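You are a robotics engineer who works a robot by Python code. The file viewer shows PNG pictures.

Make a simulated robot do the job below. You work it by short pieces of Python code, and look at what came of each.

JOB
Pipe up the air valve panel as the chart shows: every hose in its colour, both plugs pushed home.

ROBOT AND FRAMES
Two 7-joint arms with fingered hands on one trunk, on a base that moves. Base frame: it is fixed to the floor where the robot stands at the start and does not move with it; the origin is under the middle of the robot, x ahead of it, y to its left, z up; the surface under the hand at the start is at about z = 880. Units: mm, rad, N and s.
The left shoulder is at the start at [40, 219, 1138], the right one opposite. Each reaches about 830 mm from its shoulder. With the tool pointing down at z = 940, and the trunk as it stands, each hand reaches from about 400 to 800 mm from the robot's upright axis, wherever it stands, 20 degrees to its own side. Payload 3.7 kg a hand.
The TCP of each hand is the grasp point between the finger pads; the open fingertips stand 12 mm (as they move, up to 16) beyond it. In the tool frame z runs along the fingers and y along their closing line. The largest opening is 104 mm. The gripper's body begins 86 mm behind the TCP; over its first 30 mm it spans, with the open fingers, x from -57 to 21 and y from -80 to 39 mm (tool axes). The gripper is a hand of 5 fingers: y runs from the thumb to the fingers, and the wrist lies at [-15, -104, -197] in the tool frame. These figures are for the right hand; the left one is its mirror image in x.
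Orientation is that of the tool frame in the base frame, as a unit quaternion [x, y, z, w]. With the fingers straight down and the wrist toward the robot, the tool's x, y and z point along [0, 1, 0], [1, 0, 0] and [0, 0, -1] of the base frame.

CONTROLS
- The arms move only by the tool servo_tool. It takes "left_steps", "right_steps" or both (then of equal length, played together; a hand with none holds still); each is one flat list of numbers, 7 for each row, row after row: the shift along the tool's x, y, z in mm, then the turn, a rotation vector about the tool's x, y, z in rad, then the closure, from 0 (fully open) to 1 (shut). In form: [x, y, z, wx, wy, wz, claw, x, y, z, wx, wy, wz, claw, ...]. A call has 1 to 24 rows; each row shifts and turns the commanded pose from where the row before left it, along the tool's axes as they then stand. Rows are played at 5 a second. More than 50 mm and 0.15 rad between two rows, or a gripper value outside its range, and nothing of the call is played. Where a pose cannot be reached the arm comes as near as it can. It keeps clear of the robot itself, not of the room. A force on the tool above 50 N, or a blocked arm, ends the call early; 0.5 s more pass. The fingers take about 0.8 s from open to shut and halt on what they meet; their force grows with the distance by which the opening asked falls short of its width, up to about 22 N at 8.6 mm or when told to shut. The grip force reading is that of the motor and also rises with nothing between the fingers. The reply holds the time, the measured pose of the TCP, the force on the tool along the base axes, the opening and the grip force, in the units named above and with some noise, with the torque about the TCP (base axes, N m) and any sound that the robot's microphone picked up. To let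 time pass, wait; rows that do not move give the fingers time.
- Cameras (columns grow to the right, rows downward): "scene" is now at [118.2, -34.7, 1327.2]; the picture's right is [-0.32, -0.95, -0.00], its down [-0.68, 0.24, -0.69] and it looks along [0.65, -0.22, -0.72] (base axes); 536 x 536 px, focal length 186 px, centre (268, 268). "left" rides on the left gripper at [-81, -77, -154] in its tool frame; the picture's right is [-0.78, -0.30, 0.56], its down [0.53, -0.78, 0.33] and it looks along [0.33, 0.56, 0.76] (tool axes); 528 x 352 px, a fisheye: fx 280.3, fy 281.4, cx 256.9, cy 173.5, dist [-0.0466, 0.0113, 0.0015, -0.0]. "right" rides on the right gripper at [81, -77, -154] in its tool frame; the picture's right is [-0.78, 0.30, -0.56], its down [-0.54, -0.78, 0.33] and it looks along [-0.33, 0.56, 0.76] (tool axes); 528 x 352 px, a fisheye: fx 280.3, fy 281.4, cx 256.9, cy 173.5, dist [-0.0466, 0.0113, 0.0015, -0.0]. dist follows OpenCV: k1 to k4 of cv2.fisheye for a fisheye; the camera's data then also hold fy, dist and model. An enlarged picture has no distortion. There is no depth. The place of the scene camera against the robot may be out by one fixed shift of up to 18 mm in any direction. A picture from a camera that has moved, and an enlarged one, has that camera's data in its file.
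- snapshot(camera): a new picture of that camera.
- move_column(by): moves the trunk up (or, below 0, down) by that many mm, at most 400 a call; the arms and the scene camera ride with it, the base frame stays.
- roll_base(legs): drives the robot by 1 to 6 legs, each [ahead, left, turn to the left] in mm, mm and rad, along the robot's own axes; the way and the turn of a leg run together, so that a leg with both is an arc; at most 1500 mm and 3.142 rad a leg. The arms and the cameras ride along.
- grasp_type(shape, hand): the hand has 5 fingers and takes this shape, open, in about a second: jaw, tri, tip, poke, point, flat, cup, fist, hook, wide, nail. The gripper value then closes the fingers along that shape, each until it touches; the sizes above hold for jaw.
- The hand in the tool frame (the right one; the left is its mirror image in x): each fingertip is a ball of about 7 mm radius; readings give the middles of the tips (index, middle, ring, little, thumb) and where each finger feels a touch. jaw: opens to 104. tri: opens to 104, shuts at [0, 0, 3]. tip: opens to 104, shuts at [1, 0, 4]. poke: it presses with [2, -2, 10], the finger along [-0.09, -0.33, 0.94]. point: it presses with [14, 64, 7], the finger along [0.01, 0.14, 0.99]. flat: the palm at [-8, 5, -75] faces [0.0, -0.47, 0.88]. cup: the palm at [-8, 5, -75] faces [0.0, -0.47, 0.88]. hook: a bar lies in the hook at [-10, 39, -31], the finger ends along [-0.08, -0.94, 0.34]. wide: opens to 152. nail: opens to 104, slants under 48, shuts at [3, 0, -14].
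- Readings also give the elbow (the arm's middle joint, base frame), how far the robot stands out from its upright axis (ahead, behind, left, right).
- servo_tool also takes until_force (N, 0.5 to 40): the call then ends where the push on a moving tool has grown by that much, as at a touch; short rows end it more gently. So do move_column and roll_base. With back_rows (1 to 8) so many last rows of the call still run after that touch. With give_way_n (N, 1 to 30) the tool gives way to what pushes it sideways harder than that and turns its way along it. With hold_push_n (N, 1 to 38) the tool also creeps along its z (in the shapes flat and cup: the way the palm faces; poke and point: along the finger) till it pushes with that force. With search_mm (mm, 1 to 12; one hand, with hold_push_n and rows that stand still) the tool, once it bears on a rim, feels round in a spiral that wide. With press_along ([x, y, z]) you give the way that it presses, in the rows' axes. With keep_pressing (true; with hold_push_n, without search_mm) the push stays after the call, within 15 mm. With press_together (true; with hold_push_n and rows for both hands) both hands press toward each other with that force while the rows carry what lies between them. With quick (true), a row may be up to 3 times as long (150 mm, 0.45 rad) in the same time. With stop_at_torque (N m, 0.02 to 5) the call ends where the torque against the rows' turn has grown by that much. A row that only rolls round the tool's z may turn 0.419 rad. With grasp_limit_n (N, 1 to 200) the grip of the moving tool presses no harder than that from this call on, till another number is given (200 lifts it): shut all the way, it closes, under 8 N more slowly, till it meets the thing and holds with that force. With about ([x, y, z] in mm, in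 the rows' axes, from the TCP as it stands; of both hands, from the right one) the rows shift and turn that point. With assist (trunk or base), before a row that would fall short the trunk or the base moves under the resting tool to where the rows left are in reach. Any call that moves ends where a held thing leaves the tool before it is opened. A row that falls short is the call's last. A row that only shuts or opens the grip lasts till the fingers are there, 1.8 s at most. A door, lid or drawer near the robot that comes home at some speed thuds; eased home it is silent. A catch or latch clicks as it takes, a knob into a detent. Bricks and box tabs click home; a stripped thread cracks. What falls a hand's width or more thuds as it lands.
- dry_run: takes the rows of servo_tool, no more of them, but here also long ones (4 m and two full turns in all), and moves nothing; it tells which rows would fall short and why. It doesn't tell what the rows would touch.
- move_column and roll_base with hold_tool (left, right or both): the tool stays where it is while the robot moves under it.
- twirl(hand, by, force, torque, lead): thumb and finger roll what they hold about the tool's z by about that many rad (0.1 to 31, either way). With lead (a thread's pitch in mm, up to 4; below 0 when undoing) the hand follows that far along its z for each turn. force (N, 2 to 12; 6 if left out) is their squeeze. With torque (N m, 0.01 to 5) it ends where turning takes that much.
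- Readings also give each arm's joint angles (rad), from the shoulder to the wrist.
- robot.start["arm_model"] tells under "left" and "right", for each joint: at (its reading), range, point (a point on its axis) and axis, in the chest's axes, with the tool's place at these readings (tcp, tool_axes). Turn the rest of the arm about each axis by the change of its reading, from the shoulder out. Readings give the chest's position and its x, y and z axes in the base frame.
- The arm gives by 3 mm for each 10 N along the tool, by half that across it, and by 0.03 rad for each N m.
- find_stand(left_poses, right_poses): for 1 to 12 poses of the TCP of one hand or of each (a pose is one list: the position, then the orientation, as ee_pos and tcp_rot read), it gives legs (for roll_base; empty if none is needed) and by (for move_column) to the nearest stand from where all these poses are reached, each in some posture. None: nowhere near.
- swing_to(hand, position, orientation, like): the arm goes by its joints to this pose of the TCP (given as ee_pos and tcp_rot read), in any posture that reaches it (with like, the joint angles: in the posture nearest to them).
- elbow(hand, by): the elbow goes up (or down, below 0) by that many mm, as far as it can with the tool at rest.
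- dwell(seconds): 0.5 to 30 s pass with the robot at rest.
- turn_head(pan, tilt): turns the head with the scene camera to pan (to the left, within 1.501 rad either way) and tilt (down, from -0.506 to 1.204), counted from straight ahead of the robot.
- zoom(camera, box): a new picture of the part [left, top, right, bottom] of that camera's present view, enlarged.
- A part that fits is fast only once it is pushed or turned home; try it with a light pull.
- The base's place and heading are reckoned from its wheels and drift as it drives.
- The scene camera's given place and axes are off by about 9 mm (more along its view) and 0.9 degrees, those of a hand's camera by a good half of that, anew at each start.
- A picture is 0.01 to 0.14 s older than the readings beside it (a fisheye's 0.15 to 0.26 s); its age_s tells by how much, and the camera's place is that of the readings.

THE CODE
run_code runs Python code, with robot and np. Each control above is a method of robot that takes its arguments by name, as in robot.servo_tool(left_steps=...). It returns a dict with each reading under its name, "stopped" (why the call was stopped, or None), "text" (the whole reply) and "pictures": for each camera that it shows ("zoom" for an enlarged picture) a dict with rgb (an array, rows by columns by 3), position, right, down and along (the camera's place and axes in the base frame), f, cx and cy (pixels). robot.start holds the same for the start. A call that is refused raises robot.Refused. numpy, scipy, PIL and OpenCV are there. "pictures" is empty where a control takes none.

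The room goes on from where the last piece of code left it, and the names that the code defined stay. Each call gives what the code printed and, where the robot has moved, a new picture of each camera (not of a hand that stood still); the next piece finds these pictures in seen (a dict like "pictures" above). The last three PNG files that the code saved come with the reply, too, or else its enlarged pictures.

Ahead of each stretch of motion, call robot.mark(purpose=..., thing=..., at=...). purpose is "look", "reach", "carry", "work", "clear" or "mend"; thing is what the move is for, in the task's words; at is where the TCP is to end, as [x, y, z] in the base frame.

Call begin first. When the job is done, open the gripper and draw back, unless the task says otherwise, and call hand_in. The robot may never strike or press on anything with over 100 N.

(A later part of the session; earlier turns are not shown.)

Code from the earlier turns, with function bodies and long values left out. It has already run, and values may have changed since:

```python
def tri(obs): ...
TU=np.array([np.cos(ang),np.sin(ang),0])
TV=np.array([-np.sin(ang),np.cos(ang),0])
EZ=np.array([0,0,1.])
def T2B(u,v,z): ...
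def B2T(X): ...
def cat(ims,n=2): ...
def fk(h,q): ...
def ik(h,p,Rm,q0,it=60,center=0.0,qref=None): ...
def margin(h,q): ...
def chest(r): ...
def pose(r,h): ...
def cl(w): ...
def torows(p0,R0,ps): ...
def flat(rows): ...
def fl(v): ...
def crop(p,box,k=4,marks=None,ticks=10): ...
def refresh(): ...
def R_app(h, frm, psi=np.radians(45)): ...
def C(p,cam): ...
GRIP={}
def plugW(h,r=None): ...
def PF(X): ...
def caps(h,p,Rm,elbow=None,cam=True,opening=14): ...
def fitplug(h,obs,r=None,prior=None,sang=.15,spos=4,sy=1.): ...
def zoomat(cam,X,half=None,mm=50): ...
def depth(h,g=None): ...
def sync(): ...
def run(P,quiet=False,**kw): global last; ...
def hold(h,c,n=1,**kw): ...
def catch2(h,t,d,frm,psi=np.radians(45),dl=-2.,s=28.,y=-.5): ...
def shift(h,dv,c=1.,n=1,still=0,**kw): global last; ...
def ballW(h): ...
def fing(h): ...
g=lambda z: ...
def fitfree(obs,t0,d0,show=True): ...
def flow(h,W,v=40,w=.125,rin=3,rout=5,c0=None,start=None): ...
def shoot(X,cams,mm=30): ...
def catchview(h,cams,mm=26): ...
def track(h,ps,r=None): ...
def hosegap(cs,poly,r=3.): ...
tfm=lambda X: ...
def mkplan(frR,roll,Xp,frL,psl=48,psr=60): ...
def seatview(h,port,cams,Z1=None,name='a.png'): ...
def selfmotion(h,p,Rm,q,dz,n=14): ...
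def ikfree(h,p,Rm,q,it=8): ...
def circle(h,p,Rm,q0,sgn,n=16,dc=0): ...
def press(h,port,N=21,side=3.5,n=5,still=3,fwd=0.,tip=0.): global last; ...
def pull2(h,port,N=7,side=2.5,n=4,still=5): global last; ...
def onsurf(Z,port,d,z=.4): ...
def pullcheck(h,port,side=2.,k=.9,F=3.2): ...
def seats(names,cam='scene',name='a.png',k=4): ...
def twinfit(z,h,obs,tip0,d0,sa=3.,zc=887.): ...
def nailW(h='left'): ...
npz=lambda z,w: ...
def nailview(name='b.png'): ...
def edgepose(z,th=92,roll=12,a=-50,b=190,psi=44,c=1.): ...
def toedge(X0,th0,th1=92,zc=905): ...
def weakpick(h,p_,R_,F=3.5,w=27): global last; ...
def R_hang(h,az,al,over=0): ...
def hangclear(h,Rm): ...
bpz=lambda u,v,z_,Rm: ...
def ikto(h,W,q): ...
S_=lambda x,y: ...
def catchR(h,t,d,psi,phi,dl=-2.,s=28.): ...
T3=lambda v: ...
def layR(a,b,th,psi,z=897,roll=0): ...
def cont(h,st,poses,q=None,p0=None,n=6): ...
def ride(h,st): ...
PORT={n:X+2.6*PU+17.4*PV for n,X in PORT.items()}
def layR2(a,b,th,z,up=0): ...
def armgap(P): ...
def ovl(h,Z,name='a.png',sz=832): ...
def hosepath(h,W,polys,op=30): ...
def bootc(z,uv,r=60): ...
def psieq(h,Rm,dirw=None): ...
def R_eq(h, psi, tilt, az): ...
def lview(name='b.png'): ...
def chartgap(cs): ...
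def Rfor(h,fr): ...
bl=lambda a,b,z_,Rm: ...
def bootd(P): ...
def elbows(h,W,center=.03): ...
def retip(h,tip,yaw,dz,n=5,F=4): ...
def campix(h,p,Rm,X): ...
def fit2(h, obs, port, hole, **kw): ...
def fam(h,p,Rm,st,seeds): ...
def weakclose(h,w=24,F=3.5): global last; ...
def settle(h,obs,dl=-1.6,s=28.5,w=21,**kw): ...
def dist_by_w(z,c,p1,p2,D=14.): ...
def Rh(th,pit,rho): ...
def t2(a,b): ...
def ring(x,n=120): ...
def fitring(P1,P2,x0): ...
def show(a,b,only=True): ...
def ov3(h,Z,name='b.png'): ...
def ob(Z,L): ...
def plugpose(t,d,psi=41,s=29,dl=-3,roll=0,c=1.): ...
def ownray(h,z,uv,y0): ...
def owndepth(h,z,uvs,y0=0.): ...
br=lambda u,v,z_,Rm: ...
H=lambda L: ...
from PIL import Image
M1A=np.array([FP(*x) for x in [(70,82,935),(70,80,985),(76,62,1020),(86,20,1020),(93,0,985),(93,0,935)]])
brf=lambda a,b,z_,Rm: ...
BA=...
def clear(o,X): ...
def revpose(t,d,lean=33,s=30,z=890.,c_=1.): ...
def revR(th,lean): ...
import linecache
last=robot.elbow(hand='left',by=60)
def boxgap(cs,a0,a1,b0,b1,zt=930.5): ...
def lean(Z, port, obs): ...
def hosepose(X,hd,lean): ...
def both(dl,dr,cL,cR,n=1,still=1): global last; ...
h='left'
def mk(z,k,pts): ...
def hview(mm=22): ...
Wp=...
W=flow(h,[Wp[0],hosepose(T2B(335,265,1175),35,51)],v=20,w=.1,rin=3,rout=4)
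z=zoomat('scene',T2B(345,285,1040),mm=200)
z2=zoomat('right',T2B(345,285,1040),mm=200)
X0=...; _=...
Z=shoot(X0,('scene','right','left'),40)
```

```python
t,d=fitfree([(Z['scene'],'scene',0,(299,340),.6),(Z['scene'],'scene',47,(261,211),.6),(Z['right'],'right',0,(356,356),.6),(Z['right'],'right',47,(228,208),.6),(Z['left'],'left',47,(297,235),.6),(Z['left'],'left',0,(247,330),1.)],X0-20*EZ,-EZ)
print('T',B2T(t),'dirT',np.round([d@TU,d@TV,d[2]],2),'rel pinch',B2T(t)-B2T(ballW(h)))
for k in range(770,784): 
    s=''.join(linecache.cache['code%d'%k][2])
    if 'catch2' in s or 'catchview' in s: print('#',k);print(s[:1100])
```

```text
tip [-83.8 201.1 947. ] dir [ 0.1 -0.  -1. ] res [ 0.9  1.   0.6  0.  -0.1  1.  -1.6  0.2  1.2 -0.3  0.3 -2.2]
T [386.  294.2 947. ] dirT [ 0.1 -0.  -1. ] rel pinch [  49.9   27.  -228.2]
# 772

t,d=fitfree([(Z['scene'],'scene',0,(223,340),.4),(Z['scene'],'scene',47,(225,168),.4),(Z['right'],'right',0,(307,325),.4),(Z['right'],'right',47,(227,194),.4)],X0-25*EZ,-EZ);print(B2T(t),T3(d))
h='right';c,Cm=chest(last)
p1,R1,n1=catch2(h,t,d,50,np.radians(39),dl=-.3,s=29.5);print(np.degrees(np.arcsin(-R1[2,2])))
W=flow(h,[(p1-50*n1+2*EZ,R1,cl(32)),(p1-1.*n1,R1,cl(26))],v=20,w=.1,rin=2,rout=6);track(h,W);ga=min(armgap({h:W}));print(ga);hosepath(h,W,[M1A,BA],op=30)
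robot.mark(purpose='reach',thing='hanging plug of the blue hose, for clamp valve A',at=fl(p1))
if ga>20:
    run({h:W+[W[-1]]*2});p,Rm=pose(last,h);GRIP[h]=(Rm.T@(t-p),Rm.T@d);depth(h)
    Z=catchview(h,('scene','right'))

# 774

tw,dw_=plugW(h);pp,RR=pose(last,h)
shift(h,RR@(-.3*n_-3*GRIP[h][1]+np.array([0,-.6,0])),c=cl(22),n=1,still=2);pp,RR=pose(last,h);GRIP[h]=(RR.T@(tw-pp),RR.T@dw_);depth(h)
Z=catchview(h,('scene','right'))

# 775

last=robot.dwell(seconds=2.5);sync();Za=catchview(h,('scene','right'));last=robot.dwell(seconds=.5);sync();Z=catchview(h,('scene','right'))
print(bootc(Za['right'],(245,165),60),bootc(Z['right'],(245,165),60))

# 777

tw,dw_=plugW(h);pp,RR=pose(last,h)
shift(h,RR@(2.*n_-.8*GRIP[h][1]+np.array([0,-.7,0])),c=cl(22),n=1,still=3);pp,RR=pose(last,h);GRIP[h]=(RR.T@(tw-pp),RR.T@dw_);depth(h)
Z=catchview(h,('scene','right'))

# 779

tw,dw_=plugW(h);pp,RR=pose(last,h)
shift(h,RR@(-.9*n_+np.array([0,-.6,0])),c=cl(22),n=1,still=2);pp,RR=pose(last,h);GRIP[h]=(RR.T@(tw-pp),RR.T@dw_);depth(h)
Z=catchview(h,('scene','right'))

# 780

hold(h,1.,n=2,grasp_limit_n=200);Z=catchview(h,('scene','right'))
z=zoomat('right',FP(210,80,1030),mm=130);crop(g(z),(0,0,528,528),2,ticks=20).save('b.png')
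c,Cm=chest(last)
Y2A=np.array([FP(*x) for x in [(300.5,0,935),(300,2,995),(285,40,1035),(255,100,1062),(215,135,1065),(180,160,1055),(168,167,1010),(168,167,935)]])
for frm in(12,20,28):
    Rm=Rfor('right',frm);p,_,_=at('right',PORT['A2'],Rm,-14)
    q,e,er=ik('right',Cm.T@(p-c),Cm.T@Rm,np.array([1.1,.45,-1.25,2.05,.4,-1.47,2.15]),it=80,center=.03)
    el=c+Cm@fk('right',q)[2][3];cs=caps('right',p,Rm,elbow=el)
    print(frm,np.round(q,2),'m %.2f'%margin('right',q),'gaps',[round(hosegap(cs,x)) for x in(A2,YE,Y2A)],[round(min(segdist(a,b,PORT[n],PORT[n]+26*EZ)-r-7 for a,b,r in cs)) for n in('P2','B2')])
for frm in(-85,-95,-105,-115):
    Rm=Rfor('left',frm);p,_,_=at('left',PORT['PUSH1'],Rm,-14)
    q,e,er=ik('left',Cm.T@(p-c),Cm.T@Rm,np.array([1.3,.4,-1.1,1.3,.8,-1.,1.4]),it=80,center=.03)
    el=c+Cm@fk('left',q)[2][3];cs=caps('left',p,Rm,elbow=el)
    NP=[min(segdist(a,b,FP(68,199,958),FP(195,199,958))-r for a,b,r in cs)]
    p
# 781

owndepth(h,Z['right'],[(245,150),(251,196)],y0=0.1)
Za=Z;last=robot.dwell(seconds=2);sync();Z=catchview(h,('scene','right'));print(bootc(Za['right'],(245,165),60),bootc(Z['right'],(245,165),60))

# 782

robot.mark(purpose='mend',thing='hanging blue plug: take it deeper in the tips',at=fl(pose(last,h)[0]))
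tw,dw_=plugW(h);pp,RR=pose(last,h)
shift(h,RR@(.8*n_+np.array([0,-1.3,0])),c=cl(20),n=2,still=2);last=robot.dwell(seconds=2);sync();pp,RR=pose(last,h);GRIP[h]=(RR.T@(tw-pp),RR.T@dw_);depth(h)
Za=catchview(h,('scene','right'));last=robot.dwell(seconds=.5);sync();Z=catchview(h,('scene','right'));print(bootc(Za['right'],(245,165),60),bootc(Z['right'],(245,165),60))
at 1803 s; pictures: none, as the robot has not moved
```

```python
h='left';c,Cm=chest(last);qn=np.array(last['left_joint angles']);print(qn.round(2))
for hd,ln in((5,58),(-10,58),(-20,58)):
    X=T2B(503-57*np.cos(np.radians(hd-5)),125-57*np.sin(np.radians(hd-5)),1257);pk=hosepose(X,hd,ln)
    q,e,er=ik(h,Cm.T@(pk[0]-c),Cm.T@pk[1],qn,it=120,center=.03);print(hd,ln,q.round(2),'e %.1f m %.2f'%(e,margin(h,q)),'elbow',B2T(c+Cm@fk(h,q)[2][3]).round(),'wrist',B2T(pk[0]+pk[1]@[15,-104,-197]).round(),'cam',B2T(pk[0]+pk[1]@[-81,-77,-154]).round())
for dz in(0,-100):
  for hd,ln,X in((0,85,PORT['IN']+75*EZ),(-15,85,PORT['IN']+75*EZ),(0,45,PORT['IN']+17*EZ),(-15,45,PORT['IN']+17*EZ)):
    pk=hosepose(X,hd,ln);c2=c+dz*EZ;q,e,er=ik(h,Cm.T@(pk[0]-c2),Cm.T@pk[1],np.array([1.3,.9,-1.3,2.,.8,-1.,2.]),it=120,center=.03)
    print(dz,hd,ln,q.round(2),'e %.1f m %.2f'%(e,margin(h,q)),'elbow',B2T(c2+Cm@fk(h,q)[2][3]).round(),'wrist',B2T(pk[0]+pk[1]@[15,-104,-197]).round(),'cam',PF(pk[0]+pk[1]@[-81,-77,-154]).round())
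  for frm in(35,50):
    Rm=R_app('right',frm,np.radians(40));p=PORT['AIR']+17*EZ;q,e,er=ik('right',Cm.T@(p-c2),Cm.T@Rm,np.array(last['right_joint angles']),it=120,center=.03);cs=caps('right',p,Rm)
    print('  R',frm,q.round(2),'e %.1f m %.2f'%(e,margin('right',q)),'elbow',B2T(c2+Cm@fk('right',q)[2][3]).round(),'cam',PF(p+Rm@[81,-77,-154]).round(),round(hosegap(cs,M1A)),boxgap(cs,73,186,-28,14)[6:14])
```

```text
[ 1.7  1.3 -1.3  2.3  0.8 -1.6  2.4]
5 58 [ 1.8  1.1 -1.1  2.4  1.1 -1.4  2.3] e 0.0 m 0.12 elbow [  26.  105. 1236.] wrist [ 277.    6. 1350.] cam [ 362.   40. 1409.]
-10 58 [ 1.7  1.2 -1.1  2.2  1.3 -1.1  1.9] e 0.0 m 0.27 elbow [  -6.   89. 1215.] wrist [ 254.   68. 1350.] cam [ 345.   80. 1409.]
-20 58 [ 1.7  1.2 -1.1  2.1  1.6 -1.   1.6] e 0.0 m 0.40 elbow [  -9.   87. 1210.] wrist [ 248.  112. 1350.] cam [ 339.  108. 1409.]
0 0 85 [ 0.2  0.8 -0.6  2.1 -0.3 -0.5  2.6] e 0.0 m 0.40 elbow [ 19.   8. 975.] wrist [ 300.   87. 1007.] cam [-145.   28. 1099.]
0 -15 85 [ 0.4  1.  -0.7  1.9  0.3 -0.1  2.2] e 0.0 m 0.56 elbow [   6.   37. 1014.] wrist [ 280.  143. 1007.] cam [-153.   71. 1099.]
0 0 45 [ 0.9  0.9 -1.2  2.1  0.3 -1.1  2.1] e 0.0 m 0.37 elbow [  55.   99. 1069.] wrist [ 348.   87. 1078.] cam [ -50.   14. 1116.]
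0 -15 45 [ 1.   1.  -1.2  2.   0.6 -0.8  1.8] e 0.0 m 0.47 elbow [  35.   98. 1090.] wrist [ 327.  130. 1078.] cam [ -66.   33. 1116.]
  R 35 [ 0.9  0.3 -1.2  2.   0.2 -1.4  1.9] e 0.0 m 0.47 elbow [ 734. -237.  991.] cam [ -42.  -74. 1118.] 35 [45, 33, 29, 44, 32, 28, 64, 80]
  R 50 [ 0.9  0.4 -1.2  2.   0.5 -1.2  1.7] e 0.0 m 0.51 elbow [ 761. -253. 1006.] cam [ -21.  -83. 1118.] 22 [44, 31, 24, 43, 30, 23, 55, 75]
-100 0 85 [ 0.6  1.  -0.7  2.3  0.  -0.7  2.6] e 0.0 m 0.25 elbow [ 16.  60. 937.] wrist [ 300.   87. 1007.] cam [-145.   28. 1099.]
-100 -15 85 [ 0.7  1.1 -0.8  2.1  0.5 -0.3  2.2] e 0.0 m 0.42 elbow [ -1.  66. 969.] wrist [ 280.  143. 1007.] cam [-153.   71. 1099.]
-100 0 45 [ 1.2  1.  -1.2  2.2  0.6 -1.2  2.1] e 0.0 m 0.31 elbow [  61.  119. 1025.] wrist [ 348.   87. 1078.] cam [ -50.   14. 1116.]
-100 -15 45 [ 1.2  1.1 -1.2  2.1  0.9 -0.9  1.8] e 0.0 m 0.41 elbow [  37.  111. 1036.] wrist [ 327.  130. 1078.] cam [ -66.   33. 1116.]
  R 35 [ 1.2  0.3 -1.2  2.1  0.5 -1.6  2. ] e 0.0 m 0.42 elbow [ 761. -191.  984.] cam [ -42.  -74. 1118.] 35 [45, 33, 29, 44, 32, 28, 64, 80]
  R 50 [ 1.2  0.4 -1.2  2.1  0.7 -1.3  1.8] e 0.0 m 0.46 elbow [ 782. -216.  983.] cam [ -21.  -83. 1118.] 22 [44, 31, 24, 43, 30, 23, 55, 75]
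at 1803 s; pictures: none, as the robot has not moved
```

```python
hd=-14;Xc=T2B(503-57*np.cos(np.radians(hd-5)),125-57*np.sin(np.radians(hd-5)),1262)
W=flow(h,[hosepose(T2B(372,228,1232),18,54),hosepose(Xc,hd,57)],v=14,w=.06,rin=4,rout=8);print(len(W));track(h,W);elbows(h,W,0.)
robot.mark(purpose='carry',thing='red hose for regulator AIR to manifold IN',at=fl(W[-1][0]))
run({h:W});last=robot.dwell(seconds=3);sync();fing(h);print(B2T(ballW(h)),B2T(np.array(last['left_elbow'])))
X0=T2B(503,125,1060);Z=shoot(X0,('scene','right'),60)
cat([crop(g(x),(60,40,460,480),2,ticks=20) for x in Z.values()],2).save('a.png')
```

```text
21
  track left end [ 1.71  1.2  -1.05  2.18  1.43 -1.09  1.78] min margin 0.23 maxerr 0.0 elbow over table z 1206
[[ -21  -24  -26  -26  -22  -14   -8]
 [  78   76   73   73   77   82   86]
 [1206 1211 1216 1217 1219 1220 1220]]
   left err [-0.9  0.8  0.9] rot 0.003
  left tips [-1.7, 4.5, 4.2]  [-0.6, -8.5, 3.8] touch None w 0.3 ff 5.4 F [-0.6, 0.0, 0.6]
[ 448.   144.3 1262.9] [ -11.    83.1 1222.5]
at 1813 s; pictures: scene, left, a.png
```

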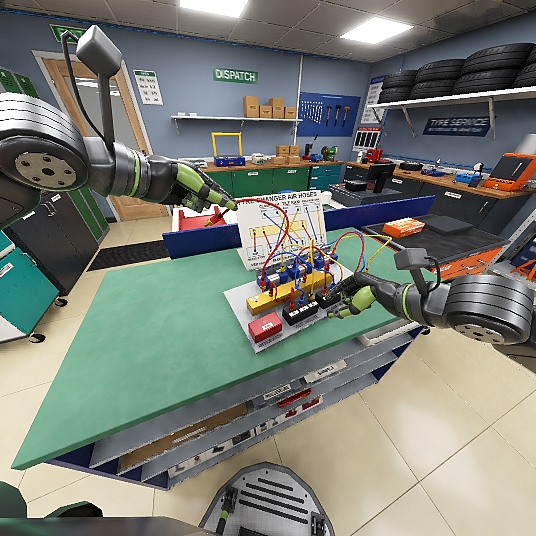

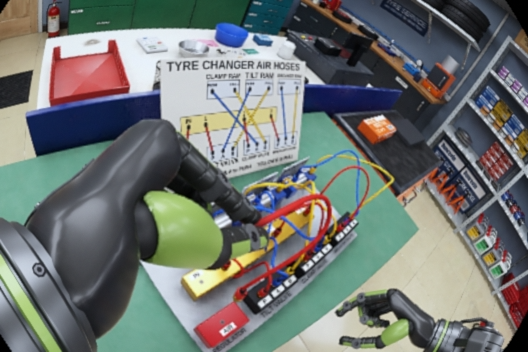

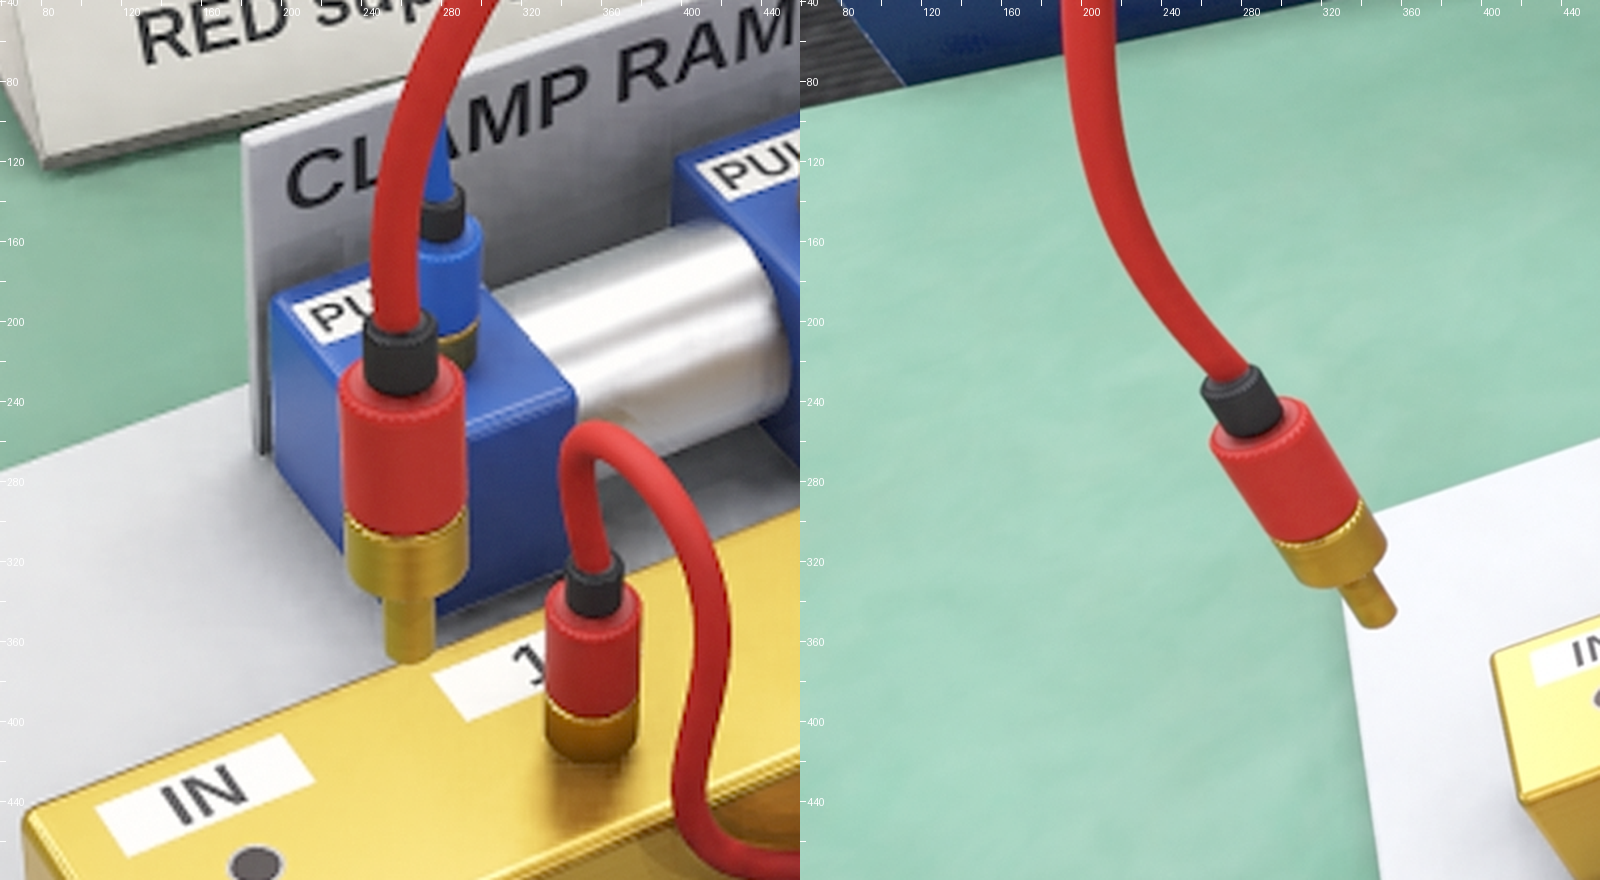

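```python
Za=Z;last=robot.dwell(seconds=.7);sync();Z=shoot(X0,('scene','right'),60)
print(bootc(Za['right'],(279,240),50),bootc(Z['right'],(279,240),50),bootc(Za['scene'],(260,220),40),bootc(Z['scene'],(260,220),40))
t,d=fitfree([(Za['scene'],'scene',0,(265,365),.4),(Za['scene'],'scene',47,(260,203),.4),(Za['right'],'right',0,(349,347),.4),(Za['right'],'right',47,(275,230),.4)],X0-25*EZ,-EZ);print(B2T(t),T3(d))
h='right';c,Cm=chest(last)
p1,R1,n1=catch2(h,t,d,45,np.radians(38),dl=-.3,s=29.5);print(np.degrees(np.arcsin(-R1[2,2])))
W=flow(h,[(p1-50*n1+2*EZ,R1,cl(32)),(p1-1.*n1,R1,cl(26))],v=20,w=.1,rin=2,rout=6);track(h,W);ga=min(armgap({h:W}));print(ga);hosepath(h,W,[M1A,BA],op=30);print(PF(p1+R1@[81,-77,-154]))
z=zoomat('scene',T2B(500,120,1170),mm=170);z2=zoomat('right',T2B(500,120,1170),mm=130);cat([Image.fromarray(g(x)['rgb']).resize((800,800),Image.LANCZOS) for x in(z,z2)],2).save('b.png')
```

```text
[281.9 242.8] [281.7 244. ] [264.6 218.6] [264.  220.3]
tip [   5.    18.9 1031.2] dir [-0.  -0.1 -1. ] res [-0.8 -0.1  0.6 -0.9  0.9  0.6 -0.6  0.4]
[ 500.7  127.2 1031.2] [-0.  -0.1 -1. ]
53.219202836939836
  track right end [ 1.31  0.31 -1.17  1.95  0.79 -1.42  1.8 ] min margin 0.19 maxerr 0.0 elbow over table z 9999
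61
[[ 118  106   90   75   61   51   46   47   51   55   57   57   57]
 [ 117  105   92   81   74   71   73   75   74   73   73   74   74]
 [1049 1047 1047 1048 1050 1053 1056 1058 1059 1061 1062 1063 1064]]
[ -21.2  -47.8 1239. ]
at 1814 s; pictures: scene, b.png
```

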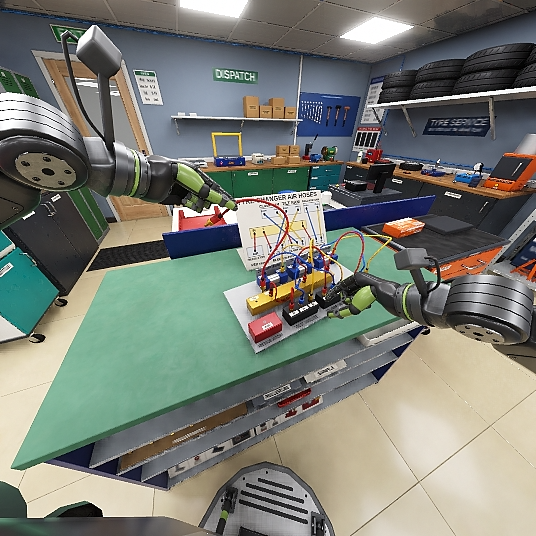

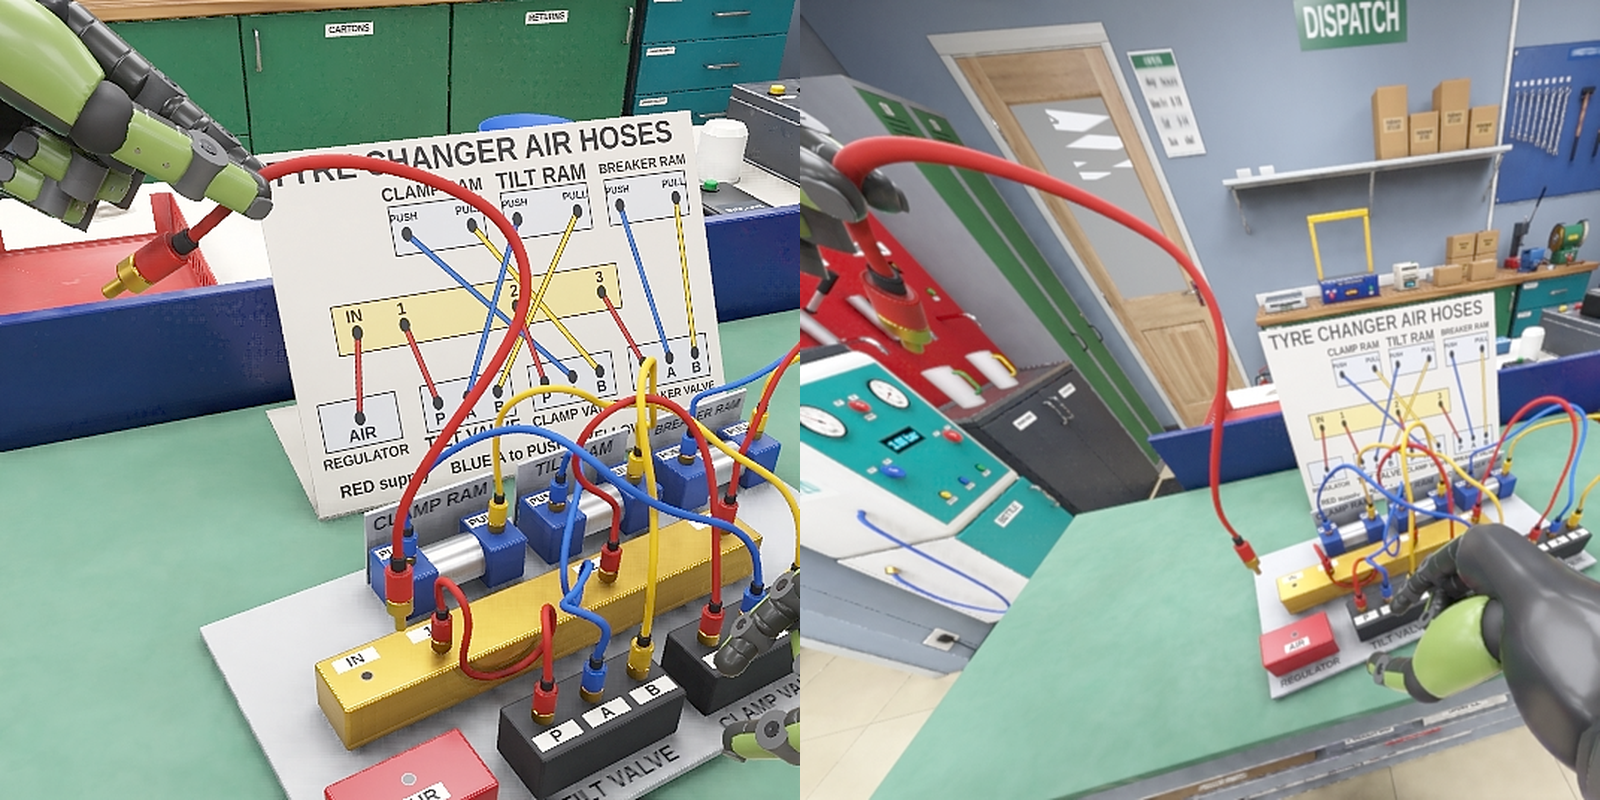

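```python
def trace(za,ka,pa,zb,kb,pb,scale):
    pa=np.array(pa,float)*za['rgb'].shape[0]/scale;pb=np.array(pb,float)*zb['rgb'].shape[0]/scale;A,B=C(za,ka),C(zb,kb)
    dense=np.array([pb[i]+(pb[i+1]-pb[i])*f for i in range(len(pb)-1) for f in np.linspace(0,1,15)]);out=[]
    for u,v in pa:
        best=min((tri([(A,u,v),(B,x,y)])[::-1] for x,y in dense),key=lambda r:r[0][0]);out.append(best[1]);print(PF(best[1]).round(),best[0][0],end='; ')
    print();return np.array(out)
HR=trace(z,'scene',[(470,195),(520,260),(512,330),(470,400),(425,470),(400,535)],z2,'right',[(150,155),(260,185),(350,235),(400,280),(422,340),(420,400),(415,470),(428,525),(440,542)],800)
for frm in(45,35,25):
    p1,R1,n1=catch2(h,t,d,frm,np.radians(38),dl=-.3,s=29.5);W=flow(h,[(p1-50*n1+2*EZ,R1,cl(32)),(p1-1.*n1,R1,cl(26))],v=20,w=.1,rin=2,rout=6);print(frm,min(armgap({h:W})));hosepath(h,W[4:],[HR[:5]],op=26)
```

```text
[  29.    6. 1257.] 0.1; [  65.   22. 1218.] 0.2; [  56.   11. 1192.] 0.3; [  37.   13. 1162.] 0.0; [  18.   19. 1127.] 0.2; [   6.   21. 1091.] 0.2; 
45 61
[[  92   79   64   49   36   26   20   15   14]
 [1046 1049 1052 1054 1056 1057 1059 1060 1061]]
35 51
[[  93   80   66   52   39   30   23   18   17]
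 [1048 1052 1056 1059 1061 1063 1065 1067 1068]]
25 41
[[  94   81   67   54   44   34   27   22   21]
 [1050 1055 1061 1065 1068 1070 1072 1073 1073]]
at 1814 s; pictures: none, as the robot has not moved
```

```python
p1,R1,n1=catch2(h,t+np.array([0,0,-.3]),d,40,np.radians(38),dl=-.6,s=30,y=-1.);W=flow(h,[(p1-50*n1+2*EZ,R1,cl(32)),(p1,R1,cl(24))],v=20,w=.1,rin=2,rout=6);track(h,W)
robot.mark(purpose='reach',thing='hanging plug of the red hose, for regulator AIR',at=fl(p1))
run({h:W+[W[-1]]*2});p,Rm=pose(last,h);GRIP[h]=(Rm.T@(t-p),Rm.T@d);depth(h)
Z=catchview(h,('scene','right'))
```

```text
track right end [ 1.32  0.27 -1.19  1.96  0.73 -1.5   1.9 ] min margin 0.19 maxerr 0.0 elbow over table z 9999
   right err [-1.9 -0.3 -2. ] rot 0.003
   right depth offset -1.6 (+ is outward), grip 27.7 from tip, y 0.5
  right tips [0.7, 18.6, 4.5]  [-0.2, -20.2, 2.4] touch None w 24.8 ff 0.1 F [-0.3, 0.4, -0.4]
at 1818 s; pictures: scene, right, a.png
```

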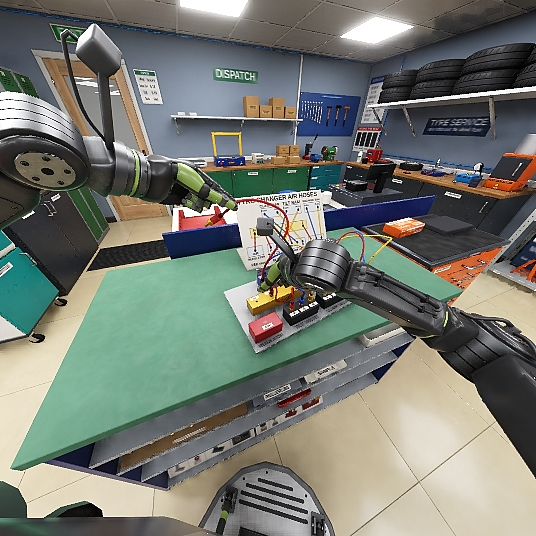

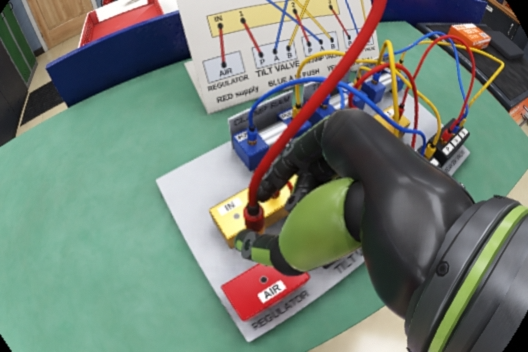

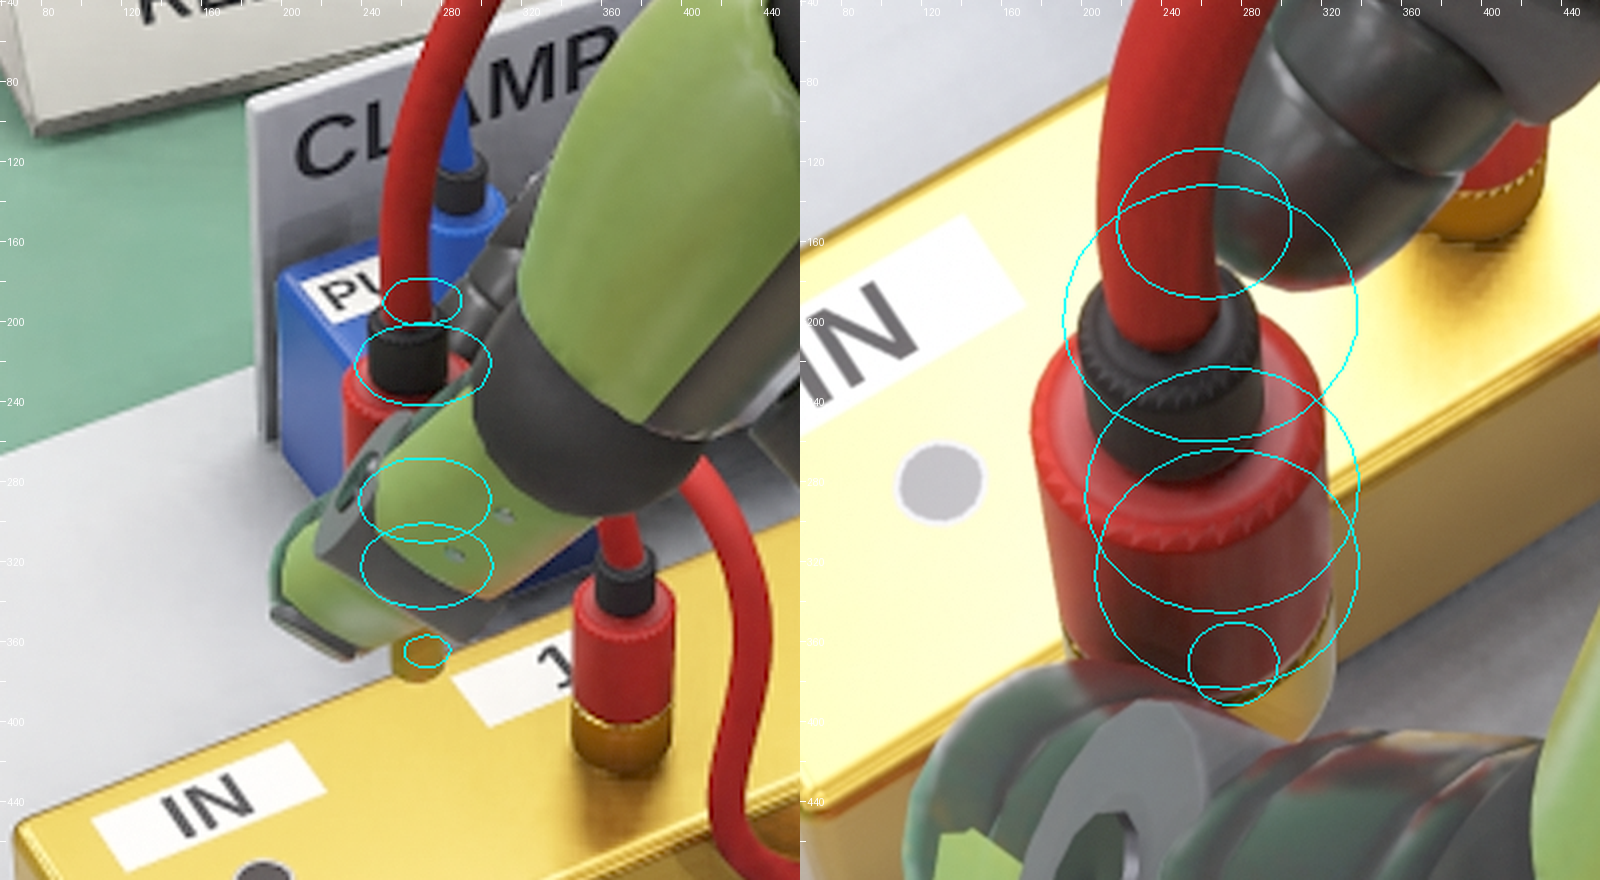

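```python
fitplug(h,[(Z['right'],'right',47,(243,207)),(Z['right'],'right',40,(248,251)),(Z['right'],'right',22.5,(258,343)),(Z['scene'],'scene',47,(263,203)),(Z['scene'],'scene',0,(269,373))],spos=4,sy=4,sang=.15);dl_,s_,y_,n_=depth(h)
for y0 in(-1.,-2.5,-4.): owndepth(h,Z['right'],[(243,207),(248,251),(258,343)],y0=y0)
last=robot.dwell(seconds=.6);sync();Za=Z;Z=catchview(h,('scene','right'));print(bootc(Za['right'],(245,215),70),bootc(Z['right'],(245,215),70))
```

```text
right tip [-16.8  -5.2  21.6] centre [ 1.5 -6.6 -2.1] y0 -0.8 psi 37.8 side 2.7 res/sigma [ 0.3  0.4  0.2 -0.2  0.2 -1.4 -0.3  0.  -0.   0.2]
   right depth offset -2.9 (+ is outward), grip 24.5 from tip, y -6.4
[0.1, -0.0, -0.3] [array([ 7.3, -1. , -4.7]), array([ 1.9, -1. ,  2. ]), array([-10.8,  -1. ,  18. ])]
[-0.5, -0.7, -0.9] [array([ 8.6, -2.5, -7.4]), array([ 3.3, -2.5, -0.7]), array([-9.2, -2.5, 15. ])]
[-1.1, -1.3, -1.5] [array([  9.9,  -4. , -10. ]), array([ 4.6, -4. , -3.5]), array([-7.6, -4. , 11.9])]
  right tips [0.7, 18.6, 4.5]  [-0.2, -20.2, 2.4] touch None w 24.8 ff 0.0 F [0.4, 0.5, -0.8]
[251.7 229.1] [266.9 203.4]
at 1819 s; pictures: scene, a.png
```

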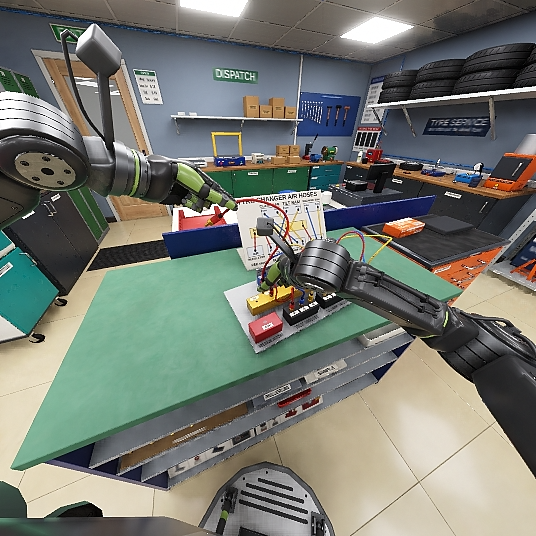

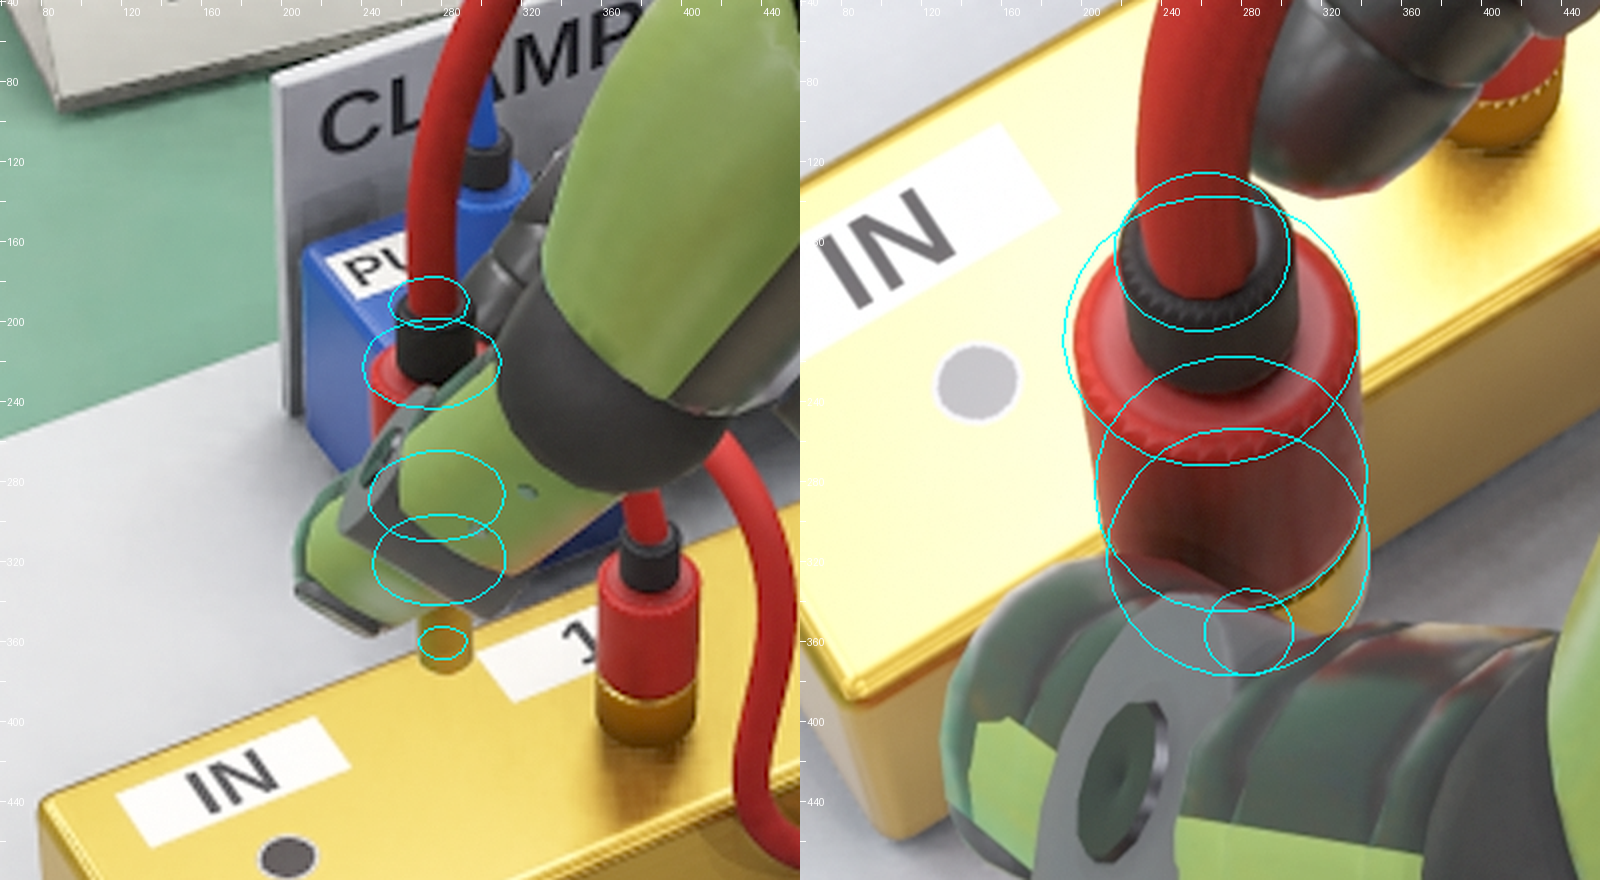

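```python
tw,dw_=plugW(h);pp,RR=pose(last,h)
shift(h,RR@(-1.*n_-3.*GRIP[h][1]+np.array([0,-3.8,0])),c=cl(19),n=2,still=3);pp,RR=pose(last,h);GRIP[h]=(RR.T@(tw-pp),RR.T@dw_);depth(h)
Z=catchview(h,('scene','right'))
```

```text
right depth offset -0.1 (+ is outward), grip 29.0 from tip, y -4.8
  right tips [-0.2, 17.5, 3.5]  [0.3, -17.9, 2.9] touch None w 18.5 ff 0.1 F [-0.6, -0.4, 0.6]
at 1822 s; pictures: scene, right, a.png
```

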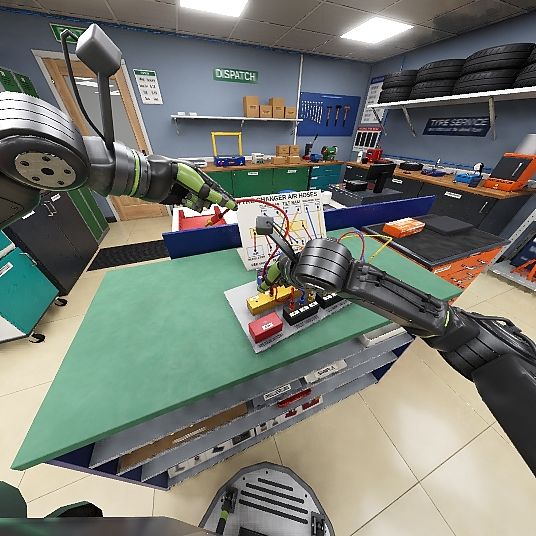

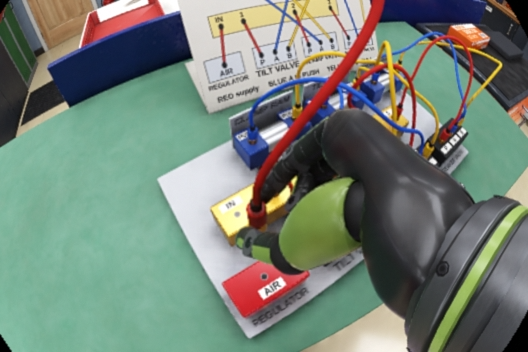

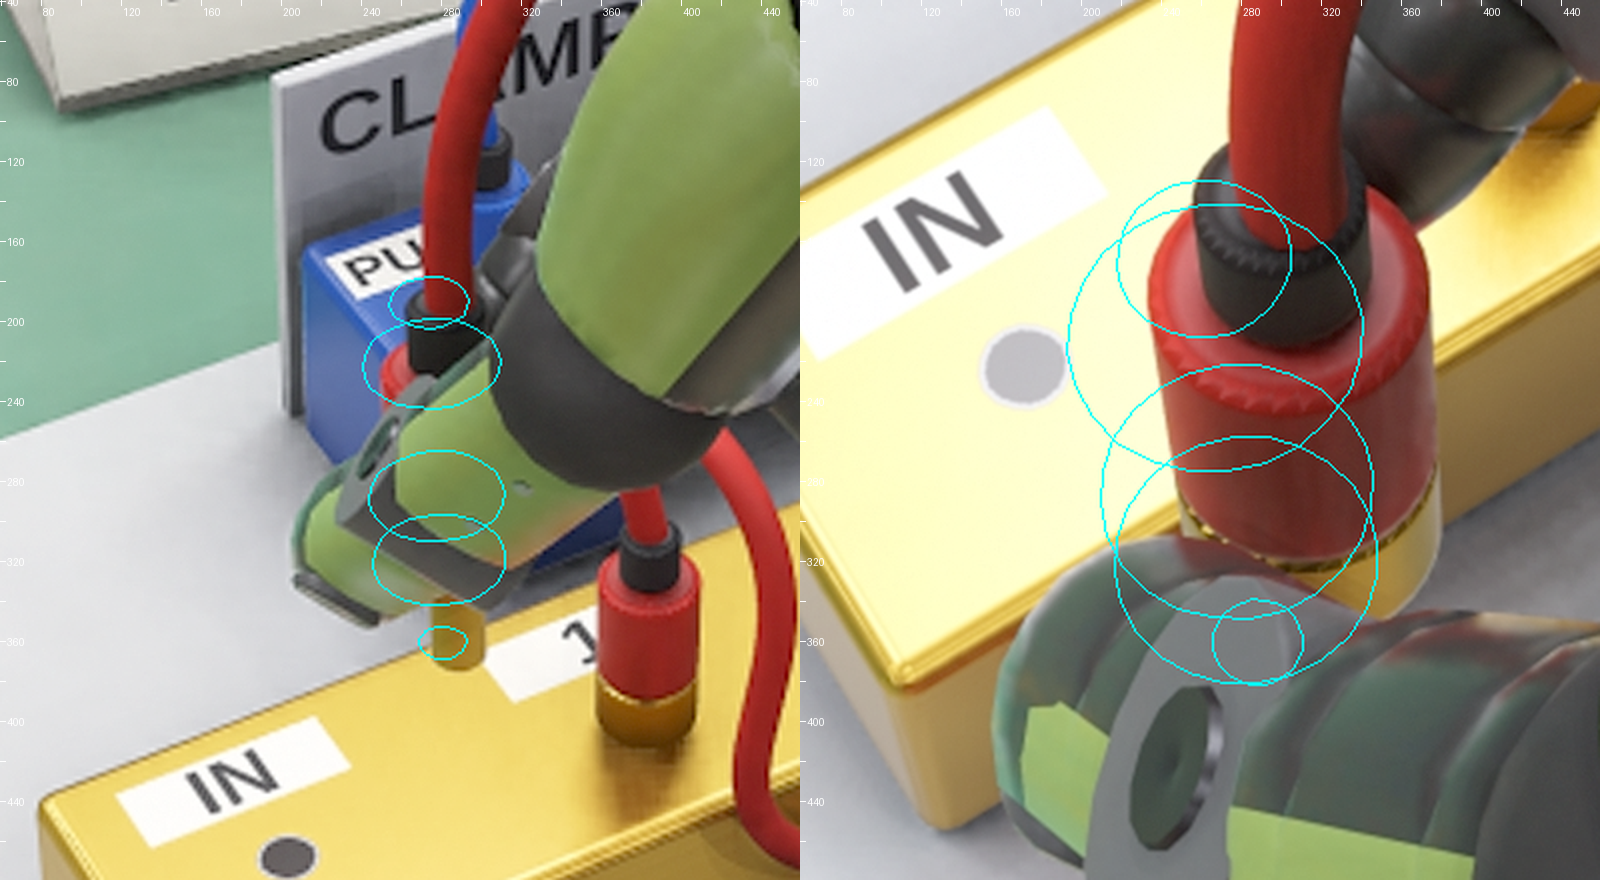

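```python
for y0 in(1.,-1.,-3.): owndepth(h,Z['right'],[(299,141),(304,186),(313,273)],y0=y0)
b0=bootc(Z['right'],(300,160),70);last=robot.dwell(seconds=1.2);sync();Z=catchview(h,('scene','right'));print(b0,bootc(Z['right'],(300,160),70))
```

```text
[-1.3, -1.5, -1.9] [array([ 7.3,  1. , -7. ]), array([ 1.8,  1. , -0.3]), array([-10. ,   1. ,  14.4])]
[-2.1, -2.3, -2.7] [array([  9. ,  -1. , -10.4]), array([ 3.6, -1. , -3.8]), array([-8. , -1. , 10.5])]
[-2.9, -3.1, -3.4] [array([ 10.6,  -3. , -13.7]), array([ 5.4, -3. , -7.3]), array([-5.9, -3. ,  6.6])]
  right tips [-0.2, 17.5, 3.5]  [0.3, -17.9, 2.9] touch None w 19.8 ff 0.0 F [0.2, -0.3, -0.1]
[310.6 166.9] [310.7 164. ]
at 1824 s; pictures: scene, a.png
```

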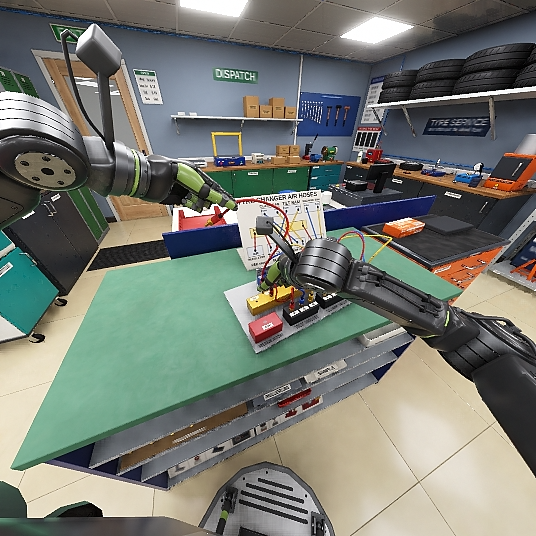

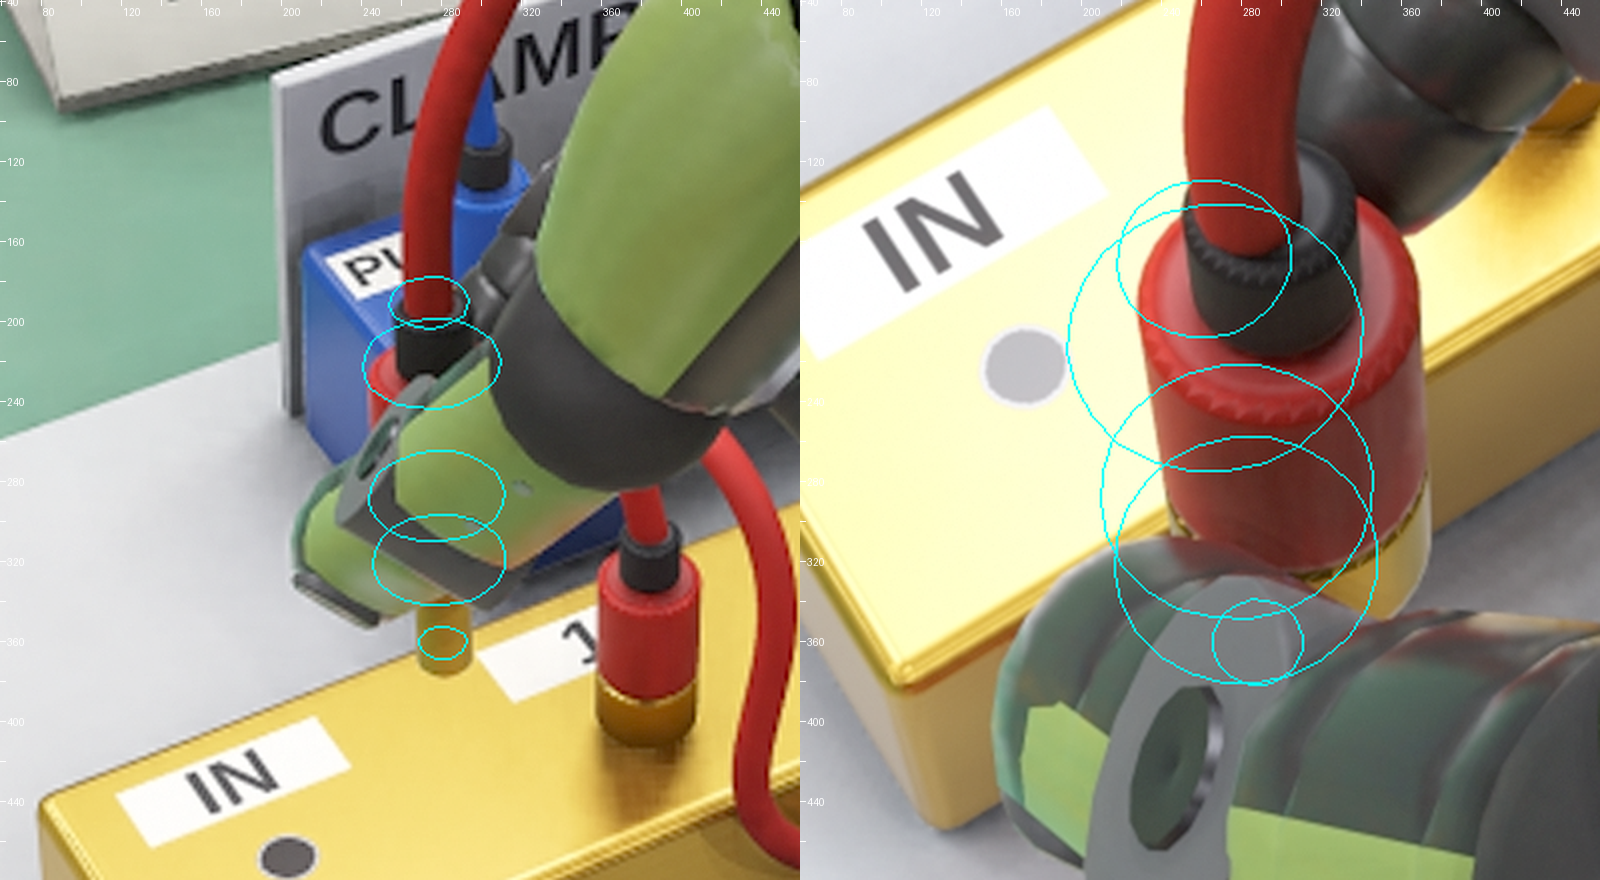

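```python
RR=pose(last,h)[1];shift(h,RR@(-.7*n_),c=cl(19),n=1,still=3);hold(h,1.,n=2,grasp_limit_n=200);Z=catchview(h,('scene','right'))
```

```text
right tips [0.4, 9.8, 2.8]  [-0.1, -12.0, 2.1] touch [[1.7, 6.2, 3.4], None, None, None, [-0.2, -7.3, 3.1]] w 9.6 ff 21.8 F [0.4, -0.1, 0.7]
at 1826 s; pictures: scene, right, a.png
```

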